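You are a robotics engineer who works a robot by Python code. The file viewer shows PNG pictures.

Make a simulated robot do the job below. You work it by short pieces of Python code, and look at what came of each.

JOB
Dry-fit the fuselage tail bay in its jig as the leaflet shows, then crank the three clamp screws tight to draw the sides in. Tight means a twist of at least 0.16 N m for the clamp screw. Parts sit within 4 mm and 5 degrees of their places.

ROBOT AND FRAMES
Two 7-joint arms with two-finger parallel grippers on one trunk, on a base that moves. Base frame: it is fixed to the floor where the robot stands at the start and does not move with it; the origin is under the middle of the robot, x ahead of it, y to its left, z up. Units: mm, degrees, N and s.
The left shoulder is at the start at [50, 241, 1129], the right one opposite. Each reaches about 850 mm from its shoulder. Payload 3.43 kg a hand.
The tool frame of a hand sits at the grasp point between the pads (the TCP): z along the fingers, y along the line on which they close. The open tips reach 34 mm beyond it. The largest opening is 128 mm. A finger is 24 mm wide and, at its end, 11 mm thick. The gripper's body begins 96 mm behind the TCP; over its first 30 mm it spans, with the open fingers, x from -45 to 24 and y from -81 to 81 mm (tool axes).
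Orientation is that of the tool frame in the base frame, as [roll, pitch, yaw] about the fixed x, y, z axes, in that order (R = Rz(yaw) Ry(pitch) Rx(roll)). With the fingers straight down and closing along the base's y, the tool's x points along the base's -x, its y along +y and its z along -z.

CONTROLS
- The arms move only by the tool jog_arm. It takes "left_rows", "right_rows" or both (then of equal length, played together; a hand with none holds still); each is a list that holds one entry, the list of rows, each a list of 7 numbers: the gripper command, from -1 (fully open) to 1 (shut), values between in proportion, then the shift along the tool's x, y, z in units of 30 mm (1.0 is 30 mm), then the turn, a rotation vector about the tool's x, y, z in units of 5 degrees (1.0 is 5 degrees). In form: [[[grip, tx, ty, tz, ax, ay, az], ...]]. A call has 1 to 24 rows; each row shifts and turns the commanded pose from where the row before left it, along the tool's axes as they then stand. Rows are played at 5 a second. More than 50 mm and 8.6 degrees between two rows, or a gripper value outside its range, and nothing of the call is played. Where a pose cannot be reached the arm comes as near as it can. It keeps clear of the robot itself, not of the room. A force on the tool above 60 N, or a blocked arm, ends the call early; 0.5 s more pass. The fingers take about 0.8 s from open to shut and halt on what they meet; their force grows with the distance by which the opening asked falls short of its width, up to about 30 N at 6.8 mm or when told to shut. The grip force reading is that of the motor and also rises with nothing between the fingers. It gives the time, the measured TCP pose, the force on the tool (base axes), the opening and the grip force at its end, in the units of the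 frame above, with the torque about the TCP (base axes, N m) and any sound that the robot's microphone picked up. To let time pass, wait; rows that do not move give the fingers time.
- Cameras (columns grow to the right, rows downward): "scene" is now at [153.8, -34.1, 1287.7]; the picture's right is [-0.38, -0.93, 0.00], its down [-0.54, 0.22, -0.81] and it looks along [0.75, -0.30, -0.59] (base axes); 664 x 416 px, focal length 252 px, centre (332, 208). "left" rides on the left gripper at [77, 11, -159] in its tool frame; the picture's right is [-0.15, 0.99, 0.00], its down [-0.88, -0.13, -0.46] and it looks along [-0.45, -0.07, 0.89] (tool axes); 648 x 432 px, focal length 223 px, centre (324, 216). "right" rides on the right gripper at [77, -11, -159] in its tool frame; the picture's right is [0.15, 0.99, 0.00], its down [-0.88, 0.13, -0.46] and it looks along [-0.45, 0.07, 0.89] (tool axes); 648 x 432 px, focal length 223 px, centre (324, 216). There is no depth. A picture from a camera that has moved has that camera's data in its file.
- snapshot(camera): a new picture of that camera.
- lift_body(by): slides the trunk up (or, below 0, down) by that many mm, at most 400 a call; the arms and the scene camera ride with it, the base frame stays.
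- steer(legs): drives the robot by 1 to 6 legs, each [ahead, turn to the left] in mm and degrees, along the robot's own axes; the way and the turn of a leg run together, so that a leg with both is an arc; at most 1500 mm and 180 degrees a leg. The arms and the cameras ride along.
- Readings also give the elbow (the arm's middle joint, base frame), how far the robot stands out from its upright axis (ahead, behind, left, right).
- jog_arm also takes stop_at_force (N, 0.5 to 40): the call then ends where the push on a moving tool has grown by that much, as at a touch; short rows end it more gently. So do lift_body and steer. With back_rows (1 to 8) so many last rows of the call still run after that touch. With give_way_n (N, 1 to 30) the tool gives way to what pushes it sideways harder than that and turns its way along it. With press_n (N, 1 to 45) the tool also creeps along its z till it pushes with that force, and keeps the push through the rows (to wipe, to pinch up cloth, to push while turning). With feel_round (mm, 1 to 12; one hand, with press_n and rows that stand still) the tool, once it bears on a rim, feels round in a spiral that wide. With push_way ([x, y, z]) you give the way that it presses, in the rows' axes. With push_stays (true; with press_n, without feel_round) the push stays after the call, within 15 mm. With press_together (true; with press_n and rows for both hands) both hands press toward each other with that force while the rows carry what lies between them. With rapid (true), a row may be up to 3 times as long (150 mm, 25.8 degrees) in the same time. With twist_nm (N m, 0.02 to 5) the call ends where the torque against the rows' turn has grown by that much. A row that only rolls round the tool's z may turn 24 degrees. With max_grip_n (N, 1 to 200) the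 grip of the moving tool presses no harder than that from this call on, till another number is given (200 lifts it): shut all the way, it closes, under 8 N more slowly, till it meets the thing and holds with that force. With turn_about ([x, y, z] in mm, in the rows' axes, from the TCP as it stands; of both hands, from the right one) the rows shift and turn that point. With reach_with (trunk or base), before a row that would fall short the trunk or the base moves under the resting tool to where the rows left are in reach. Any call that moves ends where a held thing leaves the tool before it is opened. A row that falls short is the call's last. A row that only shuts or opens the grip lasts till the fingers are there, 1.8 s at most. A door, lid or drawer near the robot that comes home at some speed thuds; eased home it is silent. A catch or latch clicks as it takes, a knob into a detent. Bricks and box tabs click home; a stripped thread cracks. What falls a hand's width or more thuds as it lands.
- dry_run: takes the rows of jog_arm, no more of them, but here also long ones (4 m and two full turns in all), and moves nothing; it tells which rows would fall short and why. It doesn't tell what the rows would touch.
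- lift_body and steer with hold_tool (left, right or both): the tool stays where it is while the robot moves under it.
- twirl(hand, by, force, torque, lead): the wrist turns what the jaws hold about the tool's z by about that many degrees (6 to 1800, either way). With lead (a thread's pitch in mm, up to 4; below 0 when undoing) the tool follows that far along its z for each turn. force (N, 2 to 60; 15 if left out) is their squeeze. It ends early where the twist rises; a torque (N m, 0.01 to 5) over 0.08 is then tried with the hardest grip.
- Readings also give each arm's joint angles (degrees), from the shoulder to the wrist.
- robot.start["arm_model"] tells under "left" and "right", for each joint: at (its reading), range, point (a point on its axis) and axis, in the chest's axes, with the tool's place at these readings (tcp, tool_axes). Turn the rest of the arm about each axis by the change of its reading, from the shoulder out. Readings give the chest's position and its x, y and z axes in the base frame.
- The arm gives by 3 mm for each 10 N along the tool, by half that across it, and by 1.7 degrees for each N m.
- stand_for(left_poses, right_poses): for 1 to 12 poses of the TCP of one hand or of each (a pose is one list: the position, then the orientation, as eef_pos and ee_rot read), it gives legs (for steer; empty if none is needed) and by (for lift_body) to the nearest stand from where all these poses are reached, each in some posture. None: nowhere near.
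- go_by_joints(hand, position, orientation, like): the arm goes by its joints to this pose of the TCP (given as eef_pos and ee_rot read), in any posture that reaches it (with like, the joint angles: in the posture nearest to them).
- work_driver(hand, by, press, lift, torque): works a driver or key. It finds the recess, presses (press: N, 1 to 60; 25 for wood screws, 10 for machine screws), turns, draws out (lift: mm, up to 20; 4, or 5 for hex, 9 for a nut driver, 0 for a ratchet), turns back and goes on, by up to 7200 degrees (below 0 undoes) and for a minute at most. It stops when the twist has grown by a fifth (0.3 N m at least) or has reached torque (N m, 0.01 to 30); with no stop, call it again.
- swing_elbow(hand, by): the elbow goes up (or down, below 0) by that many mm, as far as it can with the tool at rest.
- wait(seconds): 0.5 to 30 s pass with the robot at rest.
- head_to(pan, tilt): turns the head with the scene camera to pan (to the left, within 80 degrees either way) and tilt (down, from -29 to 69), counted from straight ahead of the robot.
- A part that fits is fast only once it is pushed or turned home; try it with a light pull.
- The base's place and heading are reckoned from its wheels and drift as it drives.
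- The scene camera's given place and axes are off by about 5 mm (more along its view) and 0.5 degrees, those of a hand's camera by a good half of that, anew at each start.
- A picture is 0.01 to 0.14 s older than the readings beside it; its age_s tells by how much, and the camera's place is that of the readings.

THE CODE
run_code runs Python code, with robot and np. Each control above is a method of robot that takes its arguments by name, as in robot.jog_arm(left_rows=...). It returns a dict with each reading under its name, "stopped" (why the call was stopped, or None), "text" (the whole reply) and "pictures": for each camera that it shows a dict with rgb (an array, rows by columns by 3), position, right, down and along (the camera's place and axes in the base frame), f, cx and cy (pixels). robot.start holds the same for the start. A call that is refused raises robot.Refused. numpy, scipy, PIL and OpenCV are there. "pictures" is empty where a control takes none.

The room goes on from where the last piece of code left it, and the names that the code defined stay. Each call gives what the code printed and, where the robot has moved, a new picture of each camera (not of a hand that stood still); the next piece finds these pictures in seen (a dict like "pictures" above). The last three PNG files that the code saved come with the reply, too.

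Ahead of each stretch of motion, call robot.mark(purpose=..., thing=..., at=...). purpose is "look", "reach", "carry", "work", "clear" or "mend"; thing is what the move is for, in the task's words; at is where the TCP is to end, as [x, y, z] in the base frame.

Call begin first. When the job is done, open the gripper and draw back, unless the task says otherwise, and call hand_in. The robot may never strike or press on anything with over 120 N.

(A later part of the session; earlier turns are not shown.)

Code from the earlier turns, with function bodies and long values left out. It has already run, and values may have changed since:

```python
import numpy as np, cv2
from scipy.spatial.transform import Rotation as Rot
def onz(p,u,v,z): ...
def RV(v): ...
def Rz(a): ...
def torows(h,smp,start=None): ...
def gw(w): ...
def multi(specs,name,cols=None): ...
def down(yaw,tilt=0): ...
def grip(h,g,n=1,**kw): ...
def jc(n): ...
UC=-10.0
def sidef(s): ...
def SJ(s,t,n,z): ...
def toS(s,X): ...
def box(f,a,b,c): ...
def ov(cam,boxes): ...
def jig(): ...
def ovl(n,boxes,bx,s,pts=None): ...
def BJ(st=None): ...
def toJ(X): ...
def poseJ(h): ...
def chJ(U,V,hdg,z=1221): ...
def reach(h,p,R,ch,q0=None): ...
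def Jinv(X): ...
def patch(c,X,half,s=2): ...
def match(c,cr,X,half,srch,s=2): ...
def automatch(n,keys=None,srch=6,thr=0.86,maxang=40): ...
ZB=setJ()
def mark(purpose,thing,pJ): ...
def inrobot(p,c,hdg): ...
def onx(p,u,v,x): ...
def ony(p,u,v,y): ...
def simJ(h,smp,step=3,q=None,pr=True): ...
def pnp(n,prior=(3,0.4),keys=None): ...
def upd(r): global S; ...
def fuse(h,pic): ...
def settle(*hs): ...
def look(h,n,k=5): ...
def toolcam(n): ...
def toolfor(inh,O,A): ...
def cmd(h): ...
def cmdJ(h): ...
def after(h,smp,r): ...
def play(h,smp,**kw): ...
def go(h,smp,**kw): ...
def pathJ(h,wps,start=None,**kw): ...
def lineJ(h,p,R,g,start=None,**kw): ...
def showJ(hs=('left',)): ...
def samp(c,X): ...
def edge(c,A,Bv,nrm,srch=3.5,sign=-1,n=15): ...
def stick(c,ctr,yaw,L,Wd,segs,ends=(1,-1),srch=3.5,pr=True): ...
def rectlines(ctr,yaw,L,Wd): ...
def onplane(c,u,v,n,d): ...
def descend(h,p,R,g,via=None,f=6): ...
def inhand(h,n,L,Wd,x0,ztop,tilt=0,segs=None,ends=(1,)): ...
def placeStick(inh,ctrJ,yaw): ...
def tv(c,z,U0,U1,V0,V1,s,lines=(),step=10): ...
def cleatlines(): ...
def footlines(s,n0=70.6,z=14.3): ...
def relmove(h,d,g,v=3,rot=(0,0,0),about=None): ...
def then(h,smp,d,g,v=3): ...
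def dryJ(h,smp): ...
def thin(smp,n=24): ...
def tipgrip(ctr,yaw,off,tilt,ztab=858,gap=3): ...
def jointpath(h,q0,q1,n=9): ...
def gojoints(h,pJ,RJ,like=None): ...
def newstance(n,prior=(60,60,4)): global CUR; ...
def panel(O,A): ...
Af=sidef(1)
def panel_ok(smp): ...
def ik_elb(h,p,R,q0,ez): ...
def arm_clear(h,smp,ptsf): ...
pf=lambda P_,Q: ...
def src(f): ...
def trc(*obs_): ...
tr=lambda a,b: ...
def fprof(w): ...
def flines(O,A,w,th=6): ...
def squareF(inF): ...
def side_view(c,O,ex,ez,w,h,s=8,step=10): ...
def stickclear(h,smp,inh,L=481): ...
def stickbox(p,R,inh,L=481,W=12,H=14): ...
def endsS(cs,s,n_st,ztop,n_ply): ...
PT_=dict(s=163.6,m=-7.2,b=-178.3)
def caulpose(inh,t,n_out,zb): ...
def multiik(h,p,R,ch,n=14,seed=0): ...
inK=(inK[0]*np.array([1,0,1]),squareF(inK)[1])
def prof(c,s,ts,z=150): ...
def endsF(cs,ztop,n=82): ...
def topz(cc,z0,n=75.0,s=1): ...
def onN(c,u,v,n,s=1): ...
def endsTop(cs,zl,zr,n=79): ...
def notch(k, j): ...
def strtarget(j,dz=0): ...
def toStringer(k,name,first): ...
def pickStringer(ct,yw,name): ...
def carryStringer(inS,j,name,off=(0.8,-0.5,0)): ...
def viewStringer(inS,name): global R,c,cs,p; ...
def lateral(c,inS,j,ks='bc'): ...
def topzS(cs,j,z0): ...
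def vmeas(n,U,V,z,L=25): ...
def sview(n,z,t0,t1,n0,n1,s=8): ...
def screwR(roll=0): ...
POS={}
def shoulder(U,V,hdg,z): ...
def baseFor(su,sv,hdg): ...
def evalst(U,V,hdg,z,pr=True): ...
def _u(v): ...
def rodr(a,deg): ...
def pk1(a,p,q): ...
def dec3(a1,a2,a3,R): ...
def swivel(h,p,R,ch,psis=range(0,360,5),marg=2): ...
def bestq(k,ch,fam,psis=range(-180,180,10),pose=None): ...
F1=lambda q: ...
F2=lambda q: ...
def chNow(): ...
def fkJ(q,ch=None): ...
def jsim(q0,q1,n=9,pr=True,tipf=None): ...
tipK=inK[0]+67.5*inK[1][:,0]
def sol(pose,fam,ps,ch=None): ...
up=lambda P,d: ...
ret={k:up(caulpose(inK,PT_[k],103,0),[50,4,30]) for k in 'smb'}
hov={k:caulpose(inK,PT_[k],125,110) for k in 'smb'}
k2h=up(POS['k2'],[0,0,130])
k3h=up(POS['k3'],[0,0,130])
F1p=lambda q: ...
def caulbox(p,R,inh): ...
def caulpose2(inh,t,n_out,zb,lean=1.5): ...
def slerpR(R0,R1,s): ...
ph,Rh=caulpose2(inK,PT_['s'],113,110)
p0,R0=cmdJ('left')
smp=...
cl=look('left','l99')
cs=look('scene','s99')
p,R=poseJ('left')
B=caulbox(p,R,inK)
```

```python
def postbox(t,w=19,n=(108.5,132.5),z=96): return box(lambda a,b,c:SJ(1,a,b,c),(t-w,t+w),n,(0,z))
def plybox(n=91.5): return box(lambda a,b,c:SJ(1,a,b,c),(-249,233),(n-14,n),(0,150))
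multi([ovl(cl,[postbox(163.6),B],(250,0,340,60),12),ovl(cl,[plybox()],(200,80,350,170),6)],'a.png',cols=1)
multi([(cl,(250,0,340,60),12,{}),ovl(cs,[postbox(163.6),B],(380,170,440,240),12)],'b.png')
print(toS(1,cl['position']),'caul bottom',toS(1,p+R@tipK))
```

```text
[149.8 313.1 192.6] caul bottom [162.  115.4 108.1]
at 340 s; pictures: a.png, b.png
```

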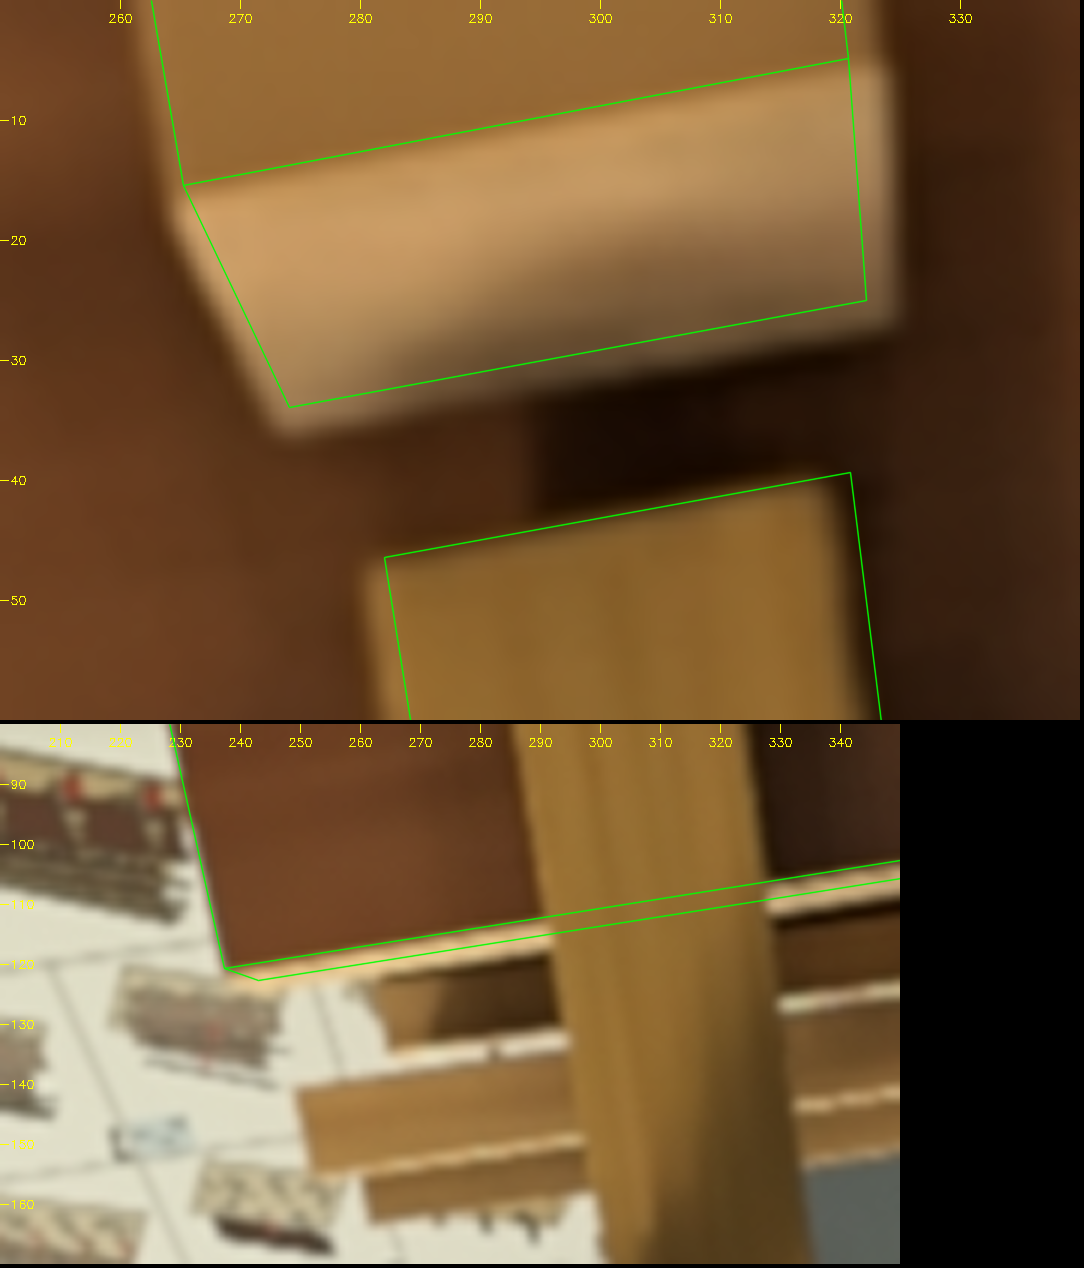

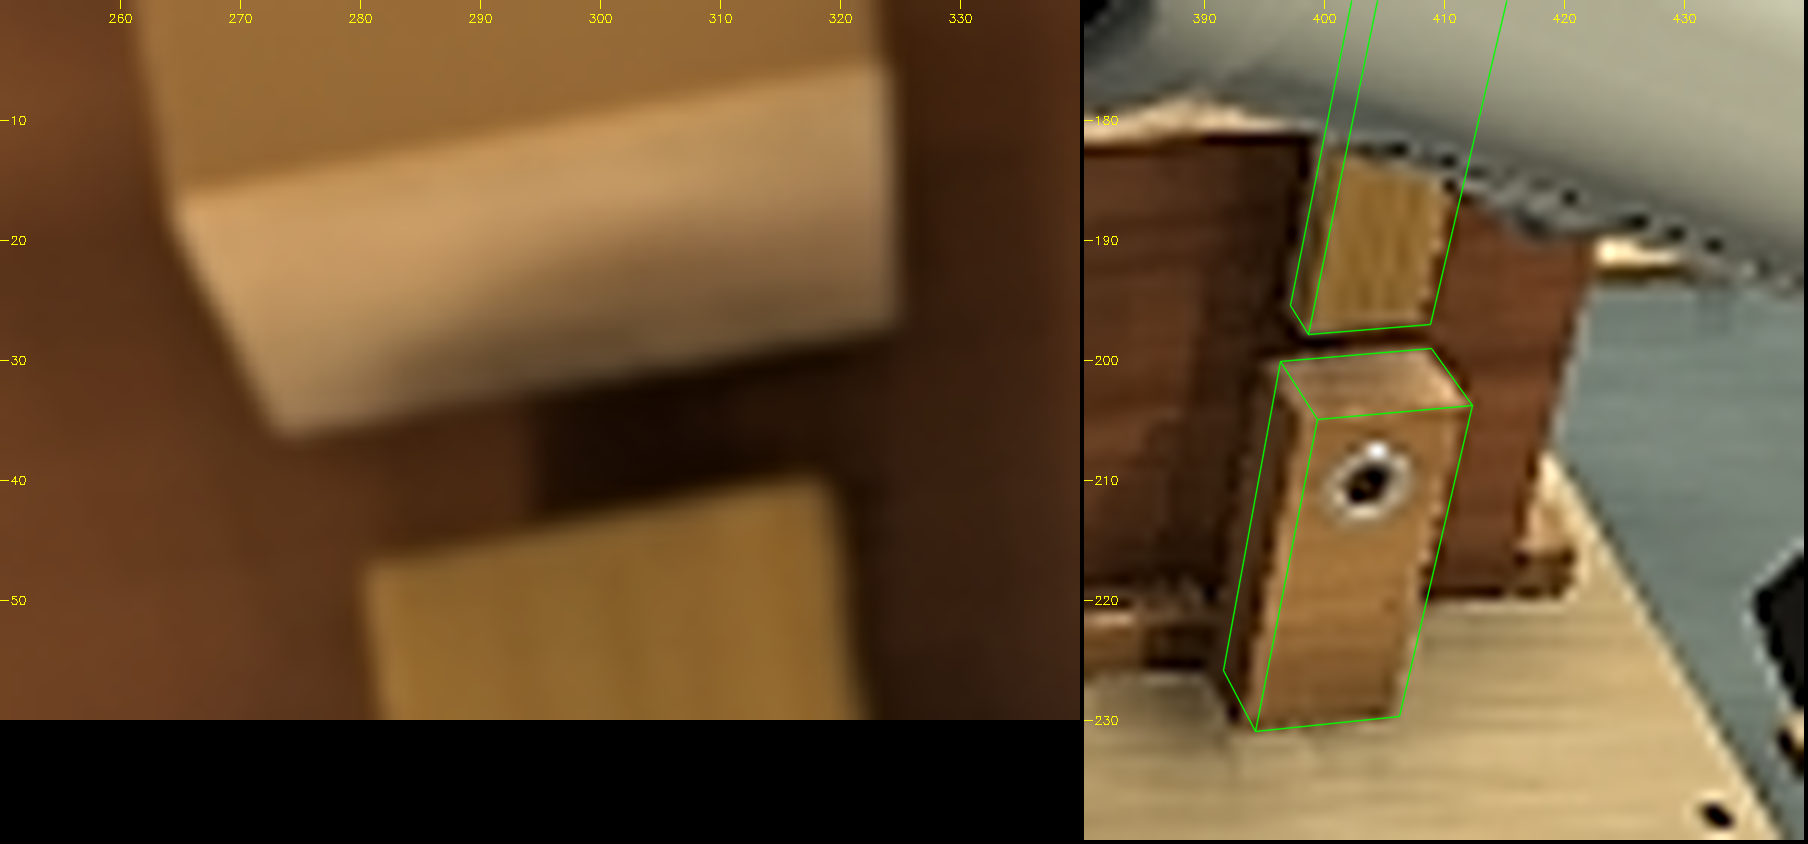

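```python
for z in (95,96,97,98):
    print(z,[np.round(toS(1,onz(cl,u,v,ZB+z))[:2],1).tolist() for u,v in [(264.2,16.7),(323.9,5.1),(273,36.6),(324.8,26.9)]])
for t in (220,200,130,100,50,0,-50):
    e=edge(cl,SJ(1,t-8,91.5,150),SJ(1,t+8,91.5,150),np.array([0,0,-1.]),3);print(t,np.round(e,2),end='; ')
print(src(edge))
cs=jc('s97')
print('from the close scene picture',[np.round(toS(1,onz(cs,u,v,ZB+96))[:2],1).tolist() for u,v in [(412.7,236.8),(434.3,235),(417,249.3),(439.7,247.3),(315.8,246.3),(338.7,244.3),(316.3,259),(340.5,256.7),(210.8,256.8),(236.3,254.5),(209,270.7),(235.8,268.2)]])
```

```text
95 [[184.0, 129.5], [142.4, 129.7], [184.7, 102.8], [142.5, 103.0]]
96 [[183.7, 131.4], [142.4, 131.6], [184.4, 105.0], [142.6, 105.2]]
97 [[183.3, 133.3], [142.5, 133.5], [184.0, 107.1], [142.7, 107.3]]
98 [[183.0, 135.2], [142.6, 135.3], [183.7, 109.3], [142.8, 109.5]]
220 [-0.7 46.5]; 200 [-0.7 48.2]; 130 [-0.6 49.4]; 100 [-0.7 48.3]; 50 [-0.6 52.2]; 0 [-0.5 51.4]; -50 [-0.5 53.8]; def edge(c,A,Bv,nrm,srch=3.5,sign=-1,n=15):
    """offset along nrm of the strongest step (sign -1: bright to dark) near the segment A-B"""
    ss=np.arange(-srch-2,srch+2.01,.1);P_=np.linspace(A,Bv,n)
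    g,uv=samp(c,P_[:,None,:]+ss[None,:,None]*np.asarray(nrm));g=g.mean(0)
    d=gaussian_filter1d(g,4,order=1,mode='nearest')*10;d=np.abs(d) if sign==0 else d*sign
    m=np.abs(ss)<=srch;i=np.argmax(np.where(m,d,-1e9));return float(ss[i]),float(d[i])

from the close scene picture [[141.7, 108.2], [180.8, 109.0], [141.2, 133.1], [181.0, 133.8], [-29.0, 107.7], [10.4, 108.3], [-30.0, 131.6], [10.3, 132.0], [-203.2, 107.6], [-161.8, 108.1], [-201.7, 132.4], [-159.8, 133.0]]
at 340 s; pictures: none, as the robot has not moved
```

```python
tK=162.0
w1=caulpose2(inK,tK,104.3,104);w2=caulpose2(inK,tK,103.5,80);w3=caulpose2(inK,tK,102.5,24)
smp=lineJ('left',*w1,1,v=6);smp+=lineJ('left',*w2,1,v=8,start=w1);smp+=lineJ('left',*w3,1,v=8,start=w2)
ok=go('left',smp,stop_at_force=4);showJ()
cl=look('left','l100');cs=look('scene','s100');p,R=poseJ('left');B=caulbox(p,R,inK);print('bottom',toS(1,p+R@tipK))
multi([ovl(cl,[postbox(163.1,20,(107.3,132.2),96.5),B],(220,0,400,230),5),ovl(cs,[B],(380,170,440,240),12)],'a.png')
```

```text
dev left [-0.56  1.11  1.54] [ 0.13 -0.32 -0.03]
t 343.8 stopped: 
  left J [ 106.5  174.  1030.6] [-179.5   78.     5.4] F [ 1.2 -0.4 -0.3] T [-0.03, -0.17, -0.03] w 28.5 30.5 q [91, -2, -132, 48, -141, 79, -62] elb [ 402.  -66. 1217.]
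bottom [163.4 102.8  25.4]
at 344 s; pictures: scene, left, a.png
```

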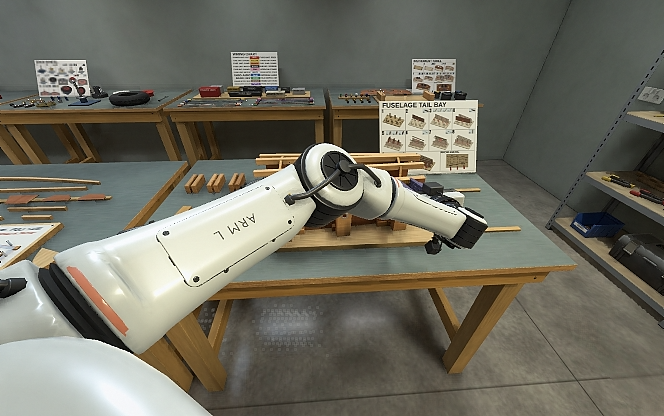

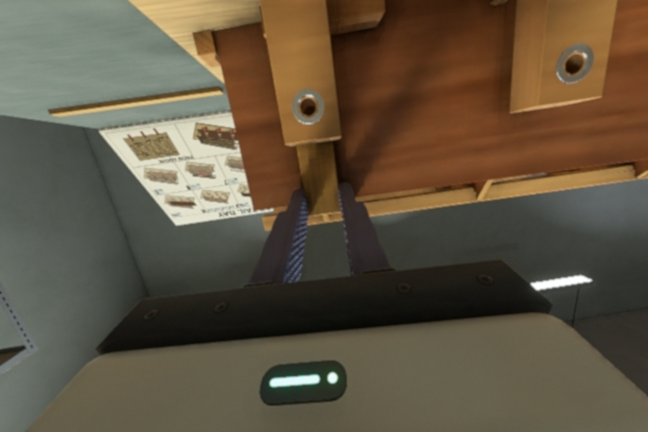

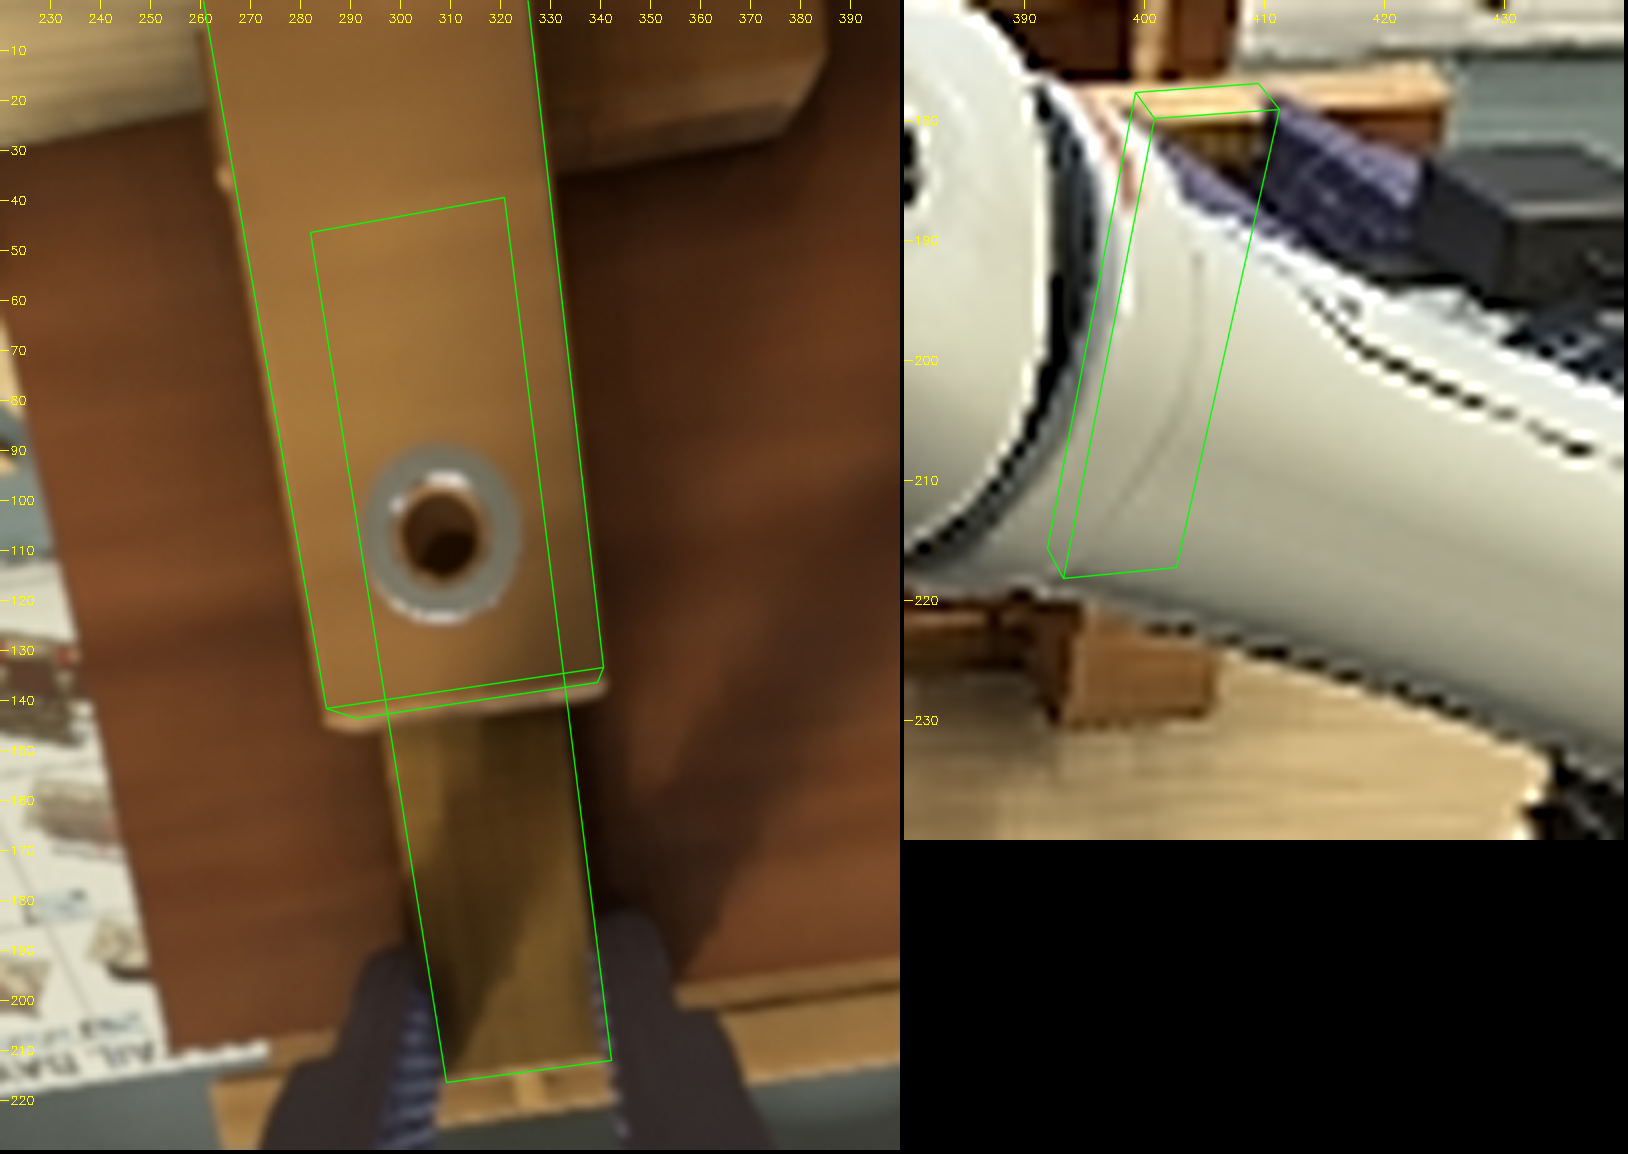

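```python
def dS(t,n,z): return Af@np.array([t,n,z],float)
smp=relmove('left',dS(-1.2,0,-8),1,v=4);smp=then('left',smp,dS(0,0,-19),1,v=3)
ok=go('left',smp,stop_at_force=4);showJ()
cl=look('left','l101');p,R=poseJ('left');B=caulbox(p,R,inK);print('bottom',toS(1,p+R@tipK))
multi([ovl(cl,[postbox(163.1,20,(107.3,132.2),96.5),B],(180,0,440,260),5)],'a.png')
```

```text
t 346.5 stopped: stopped in row 10 (left hand): the force on the tool changed
  left J [ 106.6  171.  1006.1] [-179.6   78.4    5.3] F [ 0.  -0.1  0.3] T [-0.01, 0.03, -0.01] w 28.5 30.3 q [88, -3, -133, 46, -142, 78, -60] elb [ 410.  -63. 1199.]
bottom [160.4 101.7   1.1]
at 347 s; pictures: scene, left, a.png
```

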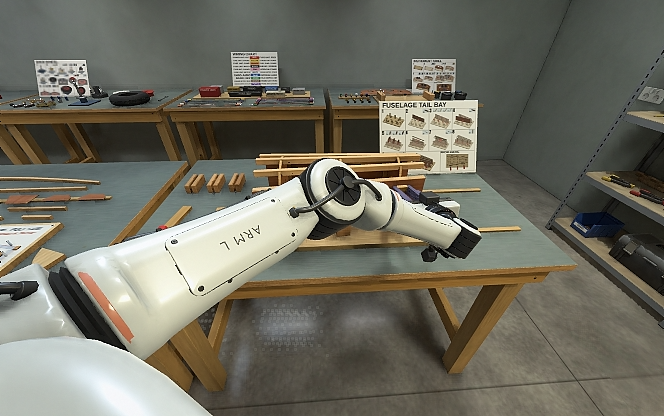

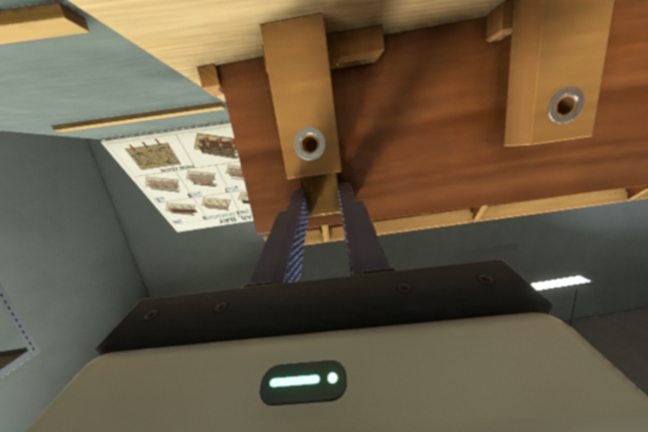

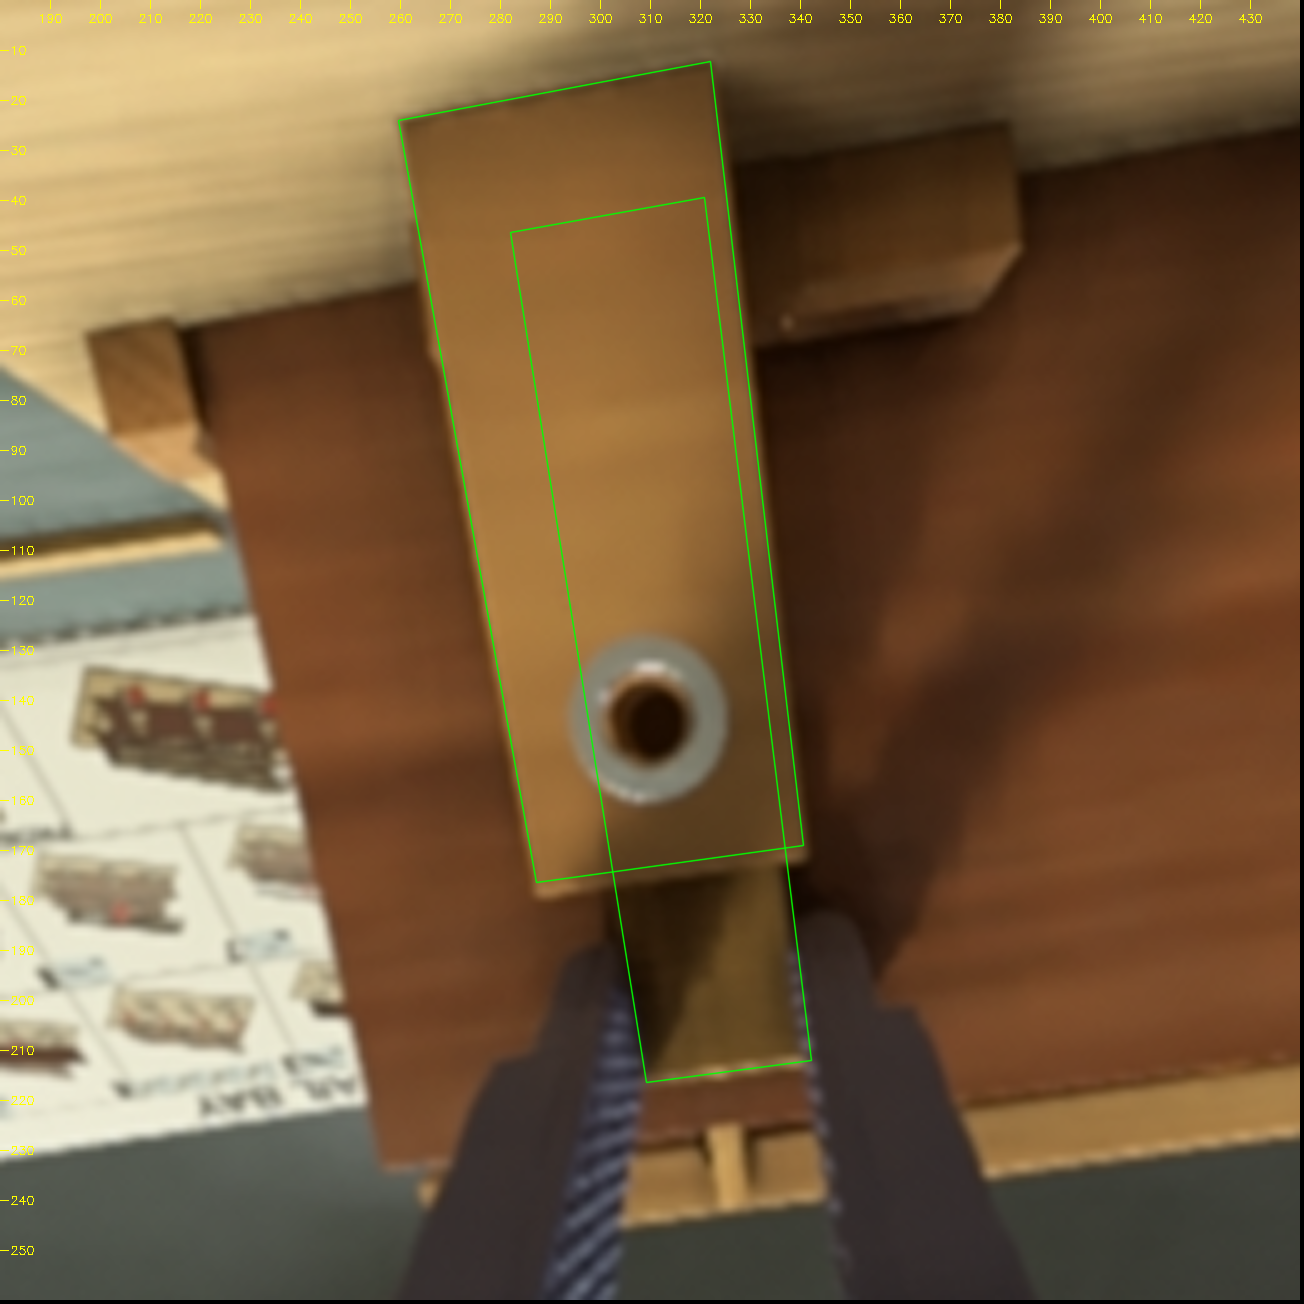

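```python
smp=relmove('left',dS(1.3,0.5,0),1,v=1)
go('left',smp,stop_at_force=5)
p,R=poseJ('left');print('bottom',toS(1,p+R@tipK))
mark('clear','first caul',p-45*R[:,2])
g46=gw(46)
def hold(h,g,n=1):
    p,R=cmd(h);return [(p,R,g)]*n
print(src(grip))
grip('left',g46);showJ()
cl=look('left','l102')
p0,R0=cmdJ('left')
Pk,Rk=tipgrip((11.4,-389.8,870),187.9,54,15,gap=2);Ph=Pk+[0,0,75]
Rm=down(100,-5)
wps=[(p0-40*R0[:,2],R0,g46),(np.array([185,130,1050.]),slerpR(R0,Rm,0.2),g46),(np.array([185,-130,1085.]),Rm,g46),(np.array([110,-350,1075.]),slerpR(Rm,Rk,0.85),g46),(Ph+[2,0,30],Rk,g46),(Ph,Rk,g46)]
smp=pathJ('left',wps,v=44,w=8.2)
print(len(smp),dryJ('left',smp));o=simJ('left',smp,step=2)
multi([(cl,(180,0,440,260),4,{})],'a.png')
```

```text
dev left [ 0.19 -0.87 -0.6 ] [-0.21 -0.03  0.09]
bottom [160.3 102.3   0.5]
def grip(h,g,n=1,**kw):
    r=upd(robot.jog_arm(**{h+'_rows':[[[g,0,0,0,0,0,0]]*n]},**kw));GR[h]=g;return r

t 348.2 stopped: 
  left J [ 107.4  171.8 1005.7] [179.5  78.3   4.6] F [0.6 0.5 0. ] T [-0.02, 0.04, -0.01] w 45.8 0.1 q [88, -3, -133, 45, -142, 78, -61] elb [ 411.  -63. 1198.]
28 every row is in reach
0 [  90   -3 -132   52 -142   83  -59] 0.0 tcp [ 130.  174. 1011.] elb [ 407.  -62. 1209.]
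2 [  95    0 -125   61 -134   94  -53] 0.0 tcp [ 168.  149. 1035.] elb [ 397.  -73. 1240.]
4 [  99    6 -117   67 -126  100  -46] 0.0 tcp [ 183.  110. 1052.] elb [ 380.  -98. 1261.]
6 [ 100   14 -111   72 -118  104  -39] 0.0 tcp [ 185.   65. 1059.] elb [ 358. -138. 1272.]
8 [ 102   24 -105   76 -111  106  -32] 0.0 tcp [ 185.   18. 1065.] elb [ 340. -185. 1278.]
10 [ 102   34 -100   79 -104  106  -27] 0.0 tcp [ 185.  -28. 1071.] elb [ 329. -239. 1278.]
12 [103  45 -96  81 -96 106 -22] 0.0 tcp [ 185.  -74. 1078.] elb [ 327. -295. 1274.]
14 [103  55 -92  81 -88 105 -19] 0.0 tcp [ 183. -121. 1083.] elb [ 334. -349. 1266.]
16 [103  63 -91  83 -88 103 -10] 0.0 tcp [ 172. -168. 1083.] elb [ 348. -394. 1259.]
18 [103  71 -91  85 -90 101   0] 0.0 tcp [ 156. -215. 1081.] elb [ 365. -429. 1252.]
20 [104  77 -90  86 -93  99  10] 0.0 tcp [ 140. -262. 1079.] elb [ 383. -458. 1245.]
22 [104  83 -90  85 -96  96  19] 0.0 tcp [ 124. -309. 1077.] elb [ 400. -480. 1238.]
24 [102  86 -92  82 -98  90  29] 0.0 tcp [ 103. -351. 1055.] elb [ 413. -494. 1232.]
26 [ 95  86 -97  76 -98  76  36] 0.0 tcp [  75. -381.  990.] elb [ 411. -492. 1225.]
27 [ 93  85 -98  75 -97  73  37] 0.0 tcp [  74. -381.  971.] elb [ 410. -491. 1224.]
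at 348 s; pictures: scene, left, a.png
```

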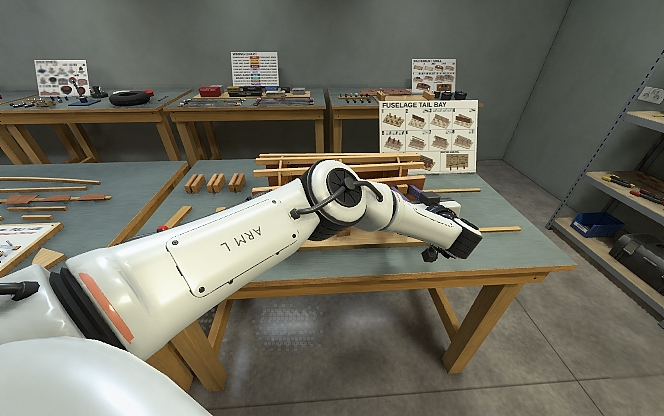

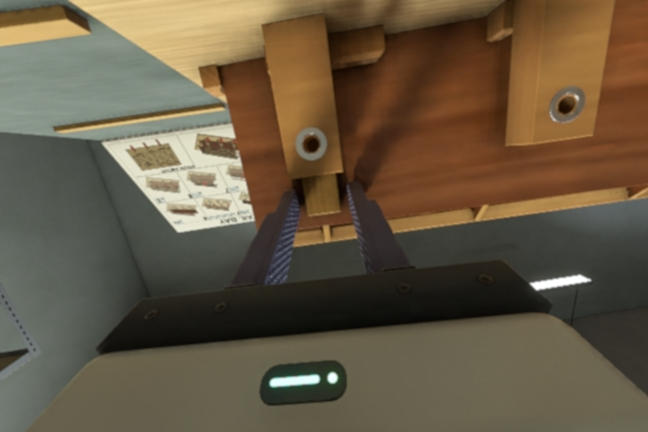

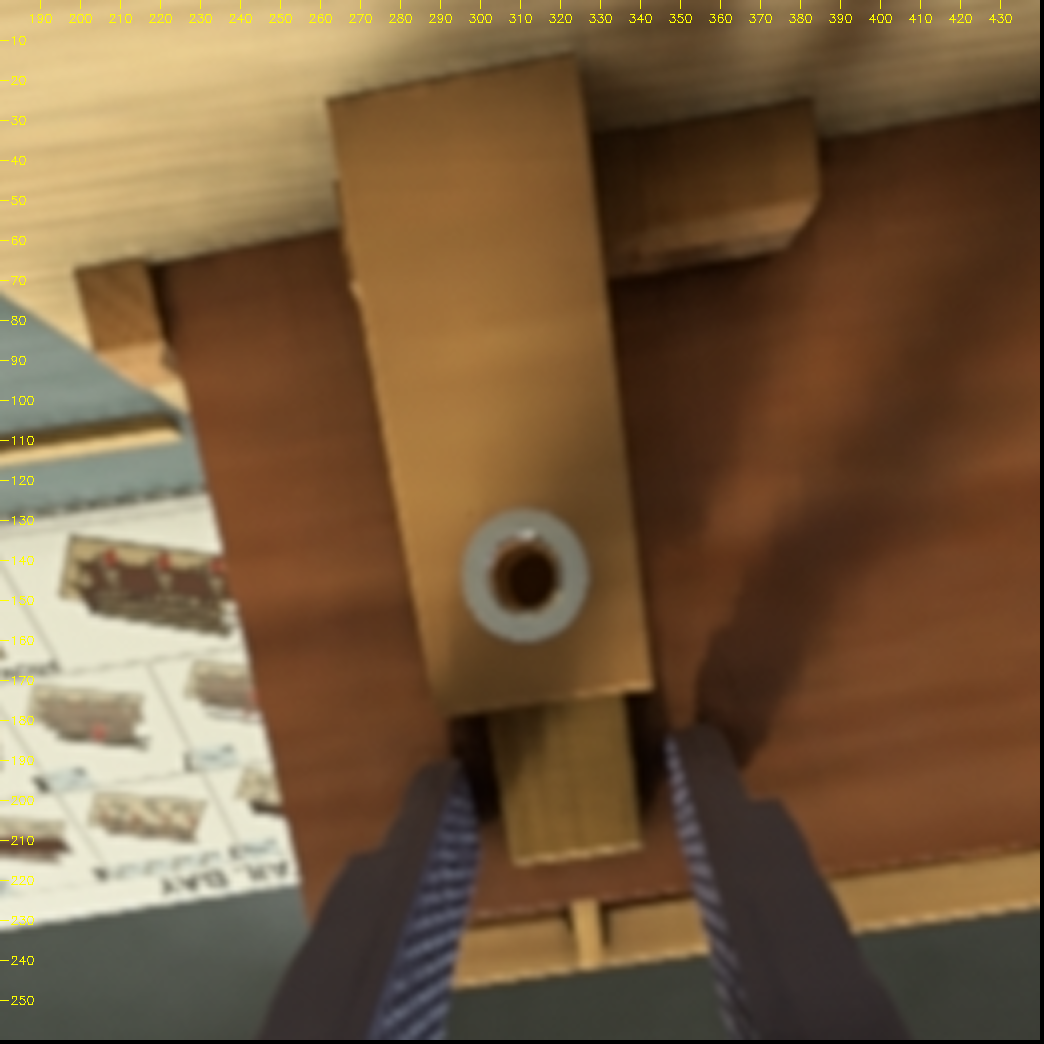

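```python
def geo(R0,R1,s,sign=None):
    rv=np.degrees(Rot.from_matrix(R1@R0.T).as_rotvec());a=np.linalg.norm(rv)
    if sign is not None and np.sign(rv[2])!=sign: rv=rv*(a-360)/a
    return RV(rv*s)@R0
def handpts(w=46):
    P=[]
    for x in(-12,12):
        for y in(-w/2-11,w/2+11):
            for z in(34,0,-40): P.append((x,y*(1 if z>-10 else 1.4),z))
    for x in(-45,-10,24):
        for y in(-81,-40,0,40,81):
            for z in(-96,-126,-150): P.append((x,y,z))
    for x in(60,100):
        for y in(-15,35):
            for z in(-150,-190): P.append((x,y,z))
    return np.array(P,float)
def boxdist(X,lo,hi): return np.linalg.norm(np.maximum(np.maximum(np.array(lo)-X,X-np.array(hi)),0),axis=-1)
SCREWS=[-336,-391,-446]
def clearance(p,R,extra=None,w=46):
    P=handpts(w);P=np.vstack([P,extra]) if extra is not None else P
    X=p+P@R.T;Xs=(X-[UC,0,ZB])@sidef(1);d={}
    d['side']=boxdist(Xs,(-255,0,0),(240,92,150)).min();d['string']=boxdist(X,(-70,-255,1000),(45,250,1066)).min()
    d['posts']=min(boxdist(Xs,(t-20,107,0),(t+20,133,97)).min() for t in PT_.values())
    d['cauls']=min(boxdist(Xs,(t-15,90,0),(t+15,106,135)).min() for t in PT_.values())
    if SCREWS: d['screws']=min(boxdist(X,(163,v-17,858),(197,v+17,984)).min() for v in SCREWS)
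    d['bench']=boxdist(X,(-450,-650,0),(258,550,858)).min()
    return d
def chk(smp,extra=None,w=46,step=1):
    for i,(p,R,g) in enumerate(smp):
        if i%step==0 or i==len(smp)-1:
            d=clearance(toJ(p),BJ()[0]@R,extra,w);k=min(d,key=d.get);print(i,np.round(toJ(p)).astype(int),k,round(d[k]),end=' | ')
    print()
pa=p0-42*R0[:,2]
G=lambda s:geo(R0,Rk,s,+1)
wps=[(np.array([180,140,1035.]),G(.1),g46),(np.array([180,-120,1075.]),G(.55),g46),(np.array([95,-350,1060.]),G(.93),g46),(Ph+[0,0,5],Rk,g46)]
smp=pathJ('left',wps,v=48,w=8.4,start=(pa,R0),ease=False)
s0=lineJ('left',pa,R0,g46,v=22)
print(len(smp));o=simJ('left',s0+smp,step=3);chk(s0+smp)
rows=np.array(torows('left',smp,start=s0[-1][:2]));print(np.round(np.linalg.norm(rows[:,1:4],axis=1)*30),np.round(np.linalg.norm(rows[:,4:],axis=1)*5,1))
```

```text
23
0 [  89   -3 -132   51 -142   82  -59] 0.0 tcp [ 128.  174. 1010.] elb [ 407.  -62. 1208.]
3 [  93   -1 -127   61 -138   98  -44] 0.0 tcp [ 172.  141. 1031.] elb [ 401.  -68. 1227.]
6 [  95    7 -120   71 -134  109  -24] 0.0 tcp [ 180.   70. 1046.] elb [ 374. -103. 1239.]
9 [ 101   18 -120   81 -123  113   -2] 0.0 tcp [ 180.   -7. 1058.] elb [ 350. -155. 1269.]
12 [ 106   32 -118   90 -114  113   18] 0.0 tcp [ 180.  -84. 1069.] elb [ 333. -230. 1292.]
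15 [ 109   49 -114   96 -111  110   29] 0.0 tcp [ 164. -162. 1072.] elb [ 333. -323. 1289.]
18 [ 112   66 -111   94 -110  103   34] 0.0 tcp [ 135. -243. 1067.] elb [ 356. -408. 1271.]
21 [ 113   79 -107   87 -106   94   35] 0.0 tcp [ 105. -322. 1058.] elb [ 391. -467. 1249.]
24 [ 106   85 -111   75  -96   73   37] 0.0 tcp [  74. -381.  976.] elb [ 410. -491. 1229.]
0 [ 128  174 1010] cauls 20 | 1 [ 148  176 1014] posts 27 | 2 [ 162  160 1024] posts 40 | 3 [ 172  141 1031] cauls 51 | 4 [ 178  120 1037] cauls 57 | 5 [ 180   95 1042] side 64 | 6 [ 180   70 1046] side 61 | 7 [ 180   44 1050] side 59 | 8 [ 180   19 1054] cauls 57 | 9 [ 180   -7 1058] side 58 | 10 [ 180  -33 1062] side 59 | 11 [ 180  -58 1065] side 60 | 12 [ 180  -84 1069] side 61 | 13 [ 178 -110 1072] side 60 | 14 [ 172 -136 1073] side 56 | 15 [ 164 -162 1072] side 49 | 16 [ 154 -189 1070] cauls 39 | 17 [ 145 -216 1069] cauls 34 | 18 [ 135 -243 1067] side 24 | 19 [ 125 -270 1065] side 10 | 20 [ 115 -296 1063] side 26 | 21 [ 105 -322 1058] side 48 | 22 [  95 -345 1042] string 62 | 23 [  84 -366 1018] string 61 | 24 [  74 -381  976] string 50 | 
[23. 23. 23. 25. 26. 26. 26. 26. 26. 26. 26. 26. 27. 28. 29. 29. 29. 29.
 29. 28. 30. 34. 46.] [8.1 8.1 8.1 8.1 8.1 8.1 8.1 8.1 8.1 8.1 8.1 8.1 8.1 8.1 8.1 8.1 8.1 8.1
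 8.1 8.1 8.1 6.4 6.4]
at 348 s; pictures: none, as the robot has not moved
```

```python
Rm=down(100,-8);a1=np.degrees(Rot.from_matrix(R0.T@Rm).magnitude());Rb=slerpR(R0,Rm,16/a1);pb=np.array([178,150,1035.])
s0=lineJ('left',pa,R0,g46,v=22);s0+=lineJ('left',pb,Rb,g46,v=30,w=8.2,start=(pa,R0))
wps=[(np.array([190,-130,1085.]),Rm,g46),(np.array([110,-365,1060.]),slerpR(Rm,Rk,0.88),g46),(Ph+[0,0,5],Rk,g46)]
smp=pathJ('left',wps,v=46,w=8.4,start=(pb,Rb),ease=False)
print(len(s0),len(smp));o=simJ('left',s0+smp,step=4);chk(s0+smp,step=2)
rows=np.array(torows('left',smp,start=s0[-1][:2]));print(np.round(np.linalg.norm(rows[:,1:4],axis=1)*30),np.round(np.linalg.norm(rows[:,4:],axis=1)*5,1))
```

```text
4 24
0 [  89   -3 -132   51 -142   82  -59] 0.0 tcp [ 128.  174. 1010.] elb [ 407.  -62. 1208.]
4 [  96    3 -120   63 -129   98  -49] 0.0 tcp [ 179.  127. 1039.] elb [ 390.  -82. 1248.]
8 [ 100   20 -108   73 -114  106  -35] 0.0 tcp [ 183.   34. 1056.] elb [ 347. -162. 1271.]
12 [102  40 -97  79 -99 108 -23] 0.0 tcp [ 187.  -59. 1072.] elb [ 326. -269. 1274.]
16 [102  60 -91  82 -88 106 -12] 0.0 tcp [ 181. -153. 1082.] elb [ 341. -374. 1261.]
20 [103  75 -91  86 -92 100   7] 0.0 tcp [ 150. -248. 1072.] elb [ 376. -448. 1246.]
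24 [102  86 -91  84 -98  93  25] 0.0 tcp [ 116. -342. 1058.] elb [ 413. -494. 1232.]
27 [ 94  85 -98  75 -98  74  36] 0.0 tcp [  74. -381.  976.] elb [ 410. -491. 1224.]
0 [ 128  174 1010] cauls 20 | 2 [ 163  163 1025] posts 39 | 4 [ 179  127 1039] posts 56 | 6 [ 181   80 1047] side 61 | 8 [ 183   34 1056] cauls 56 | 10 [ 185  -13 1064] cauls 54 | 12 [ 187  -59 1072] side 62 | 14 [ 188 -106 1080] side 64 | 16 [ 181 -153 1082] cauls 51 | 18 [ 166 -201 1077] side 35 | 20 [ 150 -248 1072] side 29 | 22 [ 133 -296 1067] side 33 | 24 [ 116 -342 1058] screws 52 | 26 [  91 -374 1016] screws 66 | 27 [  74 -381  976] string 50 | 
[24. 24. 24. 24. 24. 24. 24. 24. 24. 24. 24. 24. 24. 25. 25. 25. 25. 25.
 25. 25. 25. 27. 32. 44.] [8.1 8.1 8.1 8.1 8.1 8.1 8.1 8.1 8.1 8.1 8.1 8.1 8.  8.1 8.1 8.1 8.1 8.1
 8.1 8.1 8.1 7.7 5.1 5.1]
at 348 s; pictures: none, as the robot has not moved
```

```python
ok=go('left',s0)
mark('reach','second caul',Pk)
smp=pathJ('left',wps,v=46,w=8.4,ease=False);print(len(smp))
ok=ok and go('left',smp);showJ()
cl=look('left','l103');cs=look('scene','s103')
k2c,k2y=stick(cl,(11.4,-389.8,870),7.9,135,30,[(-60,-30),(-20,10),(20,50)],ends=(-1,1))
def lying(c,yaw): return box(lambda a,b,z:np.array([c[0],c[1],0])+Rz(yaw)@np.array([a,b,z]),(-67.5,67.5),(-15,15),(858,870))
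multi([ovl(cl,[lying(k2c,k2y)],(200,40,450,300),4),ovl(cs,[postbox(163.1,20,(107.3,132.2),96.5)],(360,160,440,240),10)],'a.png')
```

```text
dev left [-1.76 -1.12 -0.03] [ 0.19 -0.12  0.09]
24
 dev left [2.9  1.82 3.31] [-0.17 -0.42  0.31]
t 354.8 stopped: 
  left J [  76.5 -379.3  979.1] [-179.8  -14.6 -171.8] F [0.5 0.4 0.2] T [0.03, 0.03, 0.05] w 45.8 0.0 q [96, 85, -100, 75, -97, 74, 37] elb [ 411. -490. 1230.]
stick [  12.8 -390.7  870. ] 7.97 widths [30.  30.  30.1] grad [30.7 32.  29.8] ends [ 0.3 34.3  0.2 28. ]
at 355 s; pictures: scene, left, a.png
```

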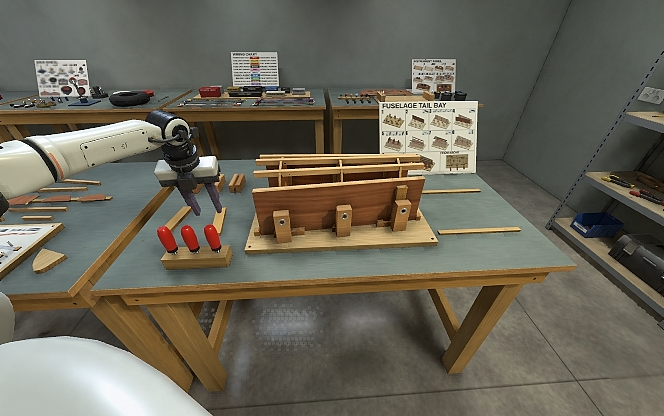

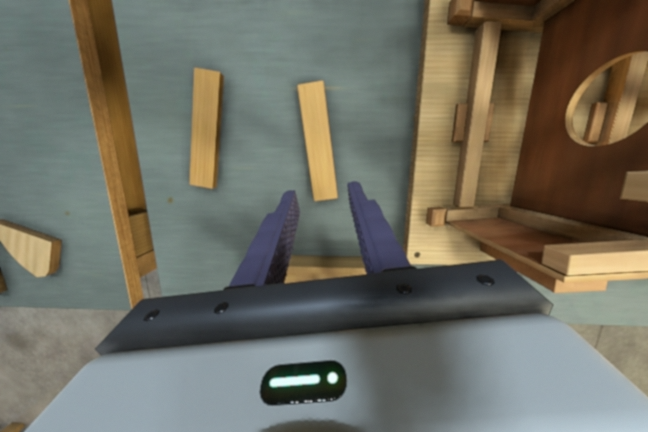

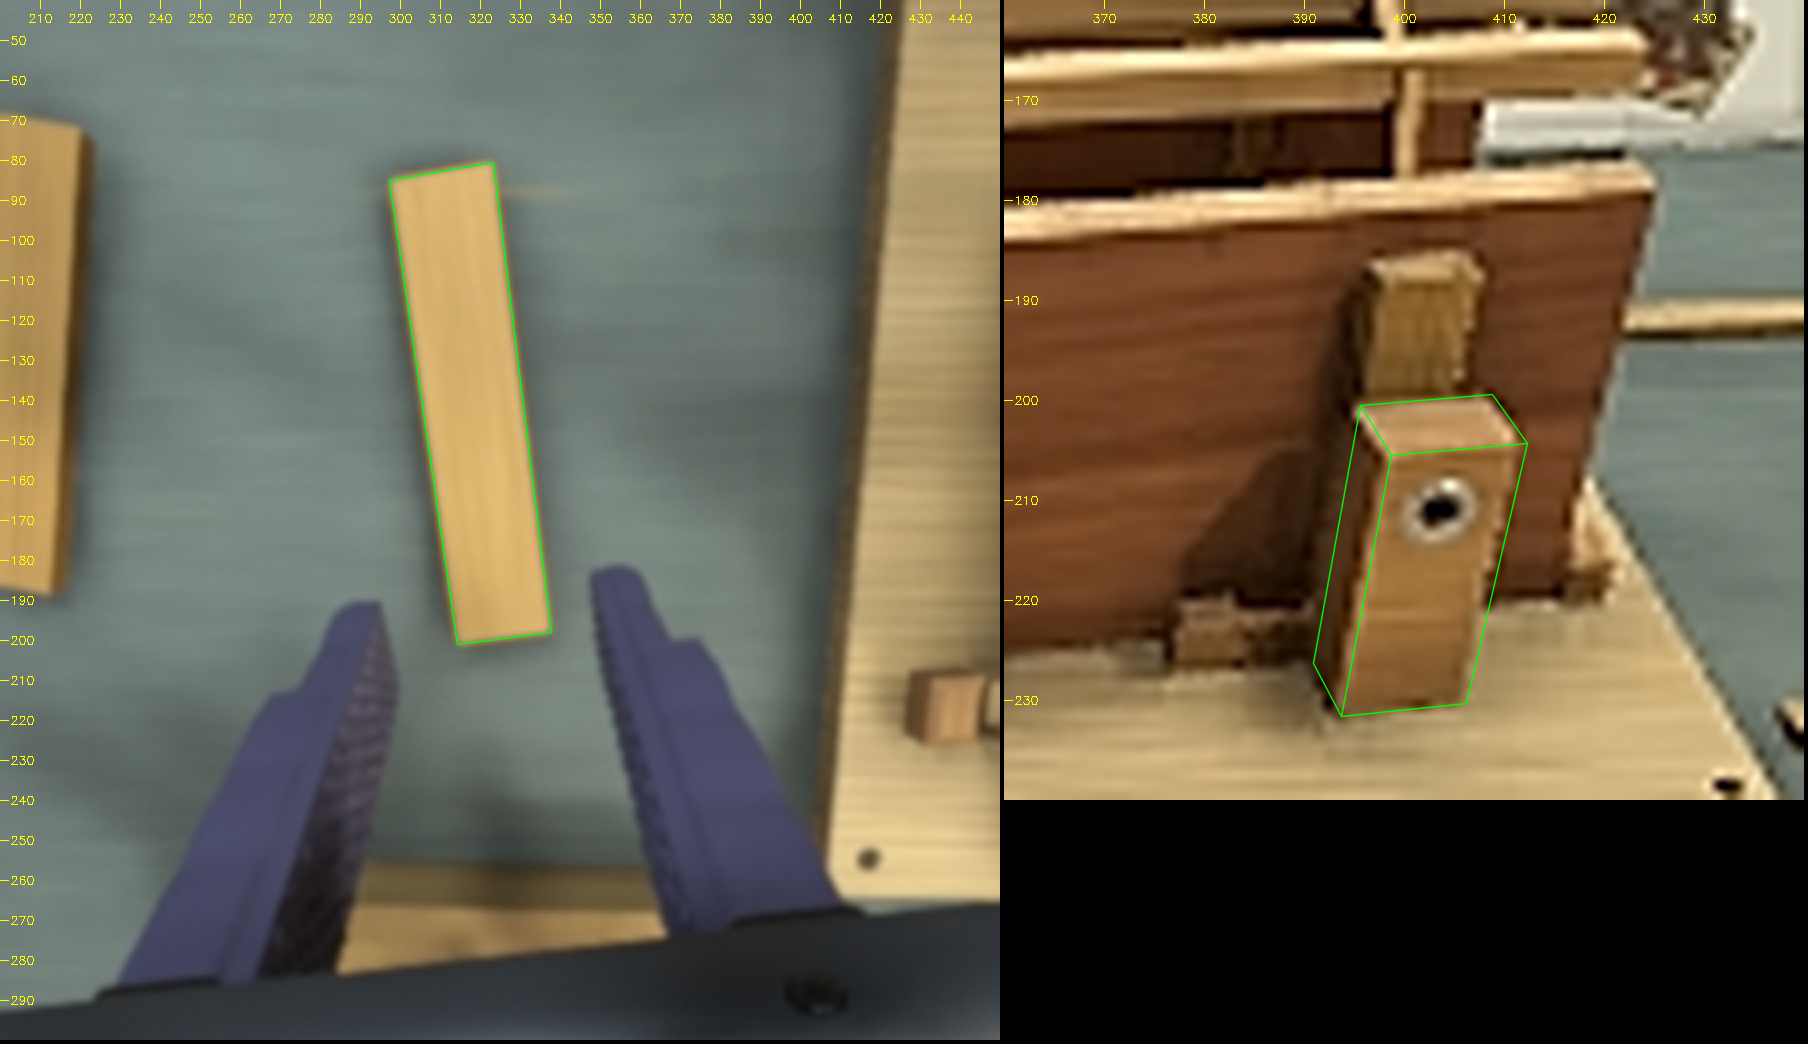

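```python
k3c,k3y=stick(cl,(-2,-529.4,870),-9.7,135,30,[(-60,-30),(-20,10),(20,50)],ends=(-1,1))
Pk,Rk=tipgrip(k2c,k2y+180,54,15,gap=2)
smp=lineJ('left',Pk+[0,0,16],Rk,g46,v=22);ok=go('left',smp)
smp=lineJ('left',Pk,Rk,g46,v=4);ok=ok and go('left',smp,stop_at_force=5);showJ()
print('target',Pk)
cl=look('left','l104');multi([ovl(cl,[lying(k2c,k2y)],(230,10,420,250),4)],'a.png')
p,R=poseJ('left');print('tip z',(p+34*R[:,2])[2],'lateral',R[:,1]@(p-k2c))
```

```text
stick [  -1.9 -529.6  870. ] -9.56 widths [30.1 30.1 30.2] grad [19.6 16.4 19.9] ends [ 0.2 23.6  0.2 23.8]
 dev left [ 1.1   0.15 -0.76] [-0.19  0.08  0.28]
 dev left [ 0.45 -0.41  0.13] [-0.05  0.19  0.19]
t 356.9 stopped: 
  left J [  75.5 -382.4  895.9] [-180.   -15.2 -171.8] F [-0.3 -0.7  3.9] T [0.02, 0.05, -0.02] w 45.7 0.0 q [86, 83, -105, 72, -94, 59, 38] elb [ 402. -482. 1217.]
target [  75.  -381.9  895.8]
tip z 863.1337982089558 lateral -0.6829573696550166
at 357 s; pictures: scene, left, a.png
```

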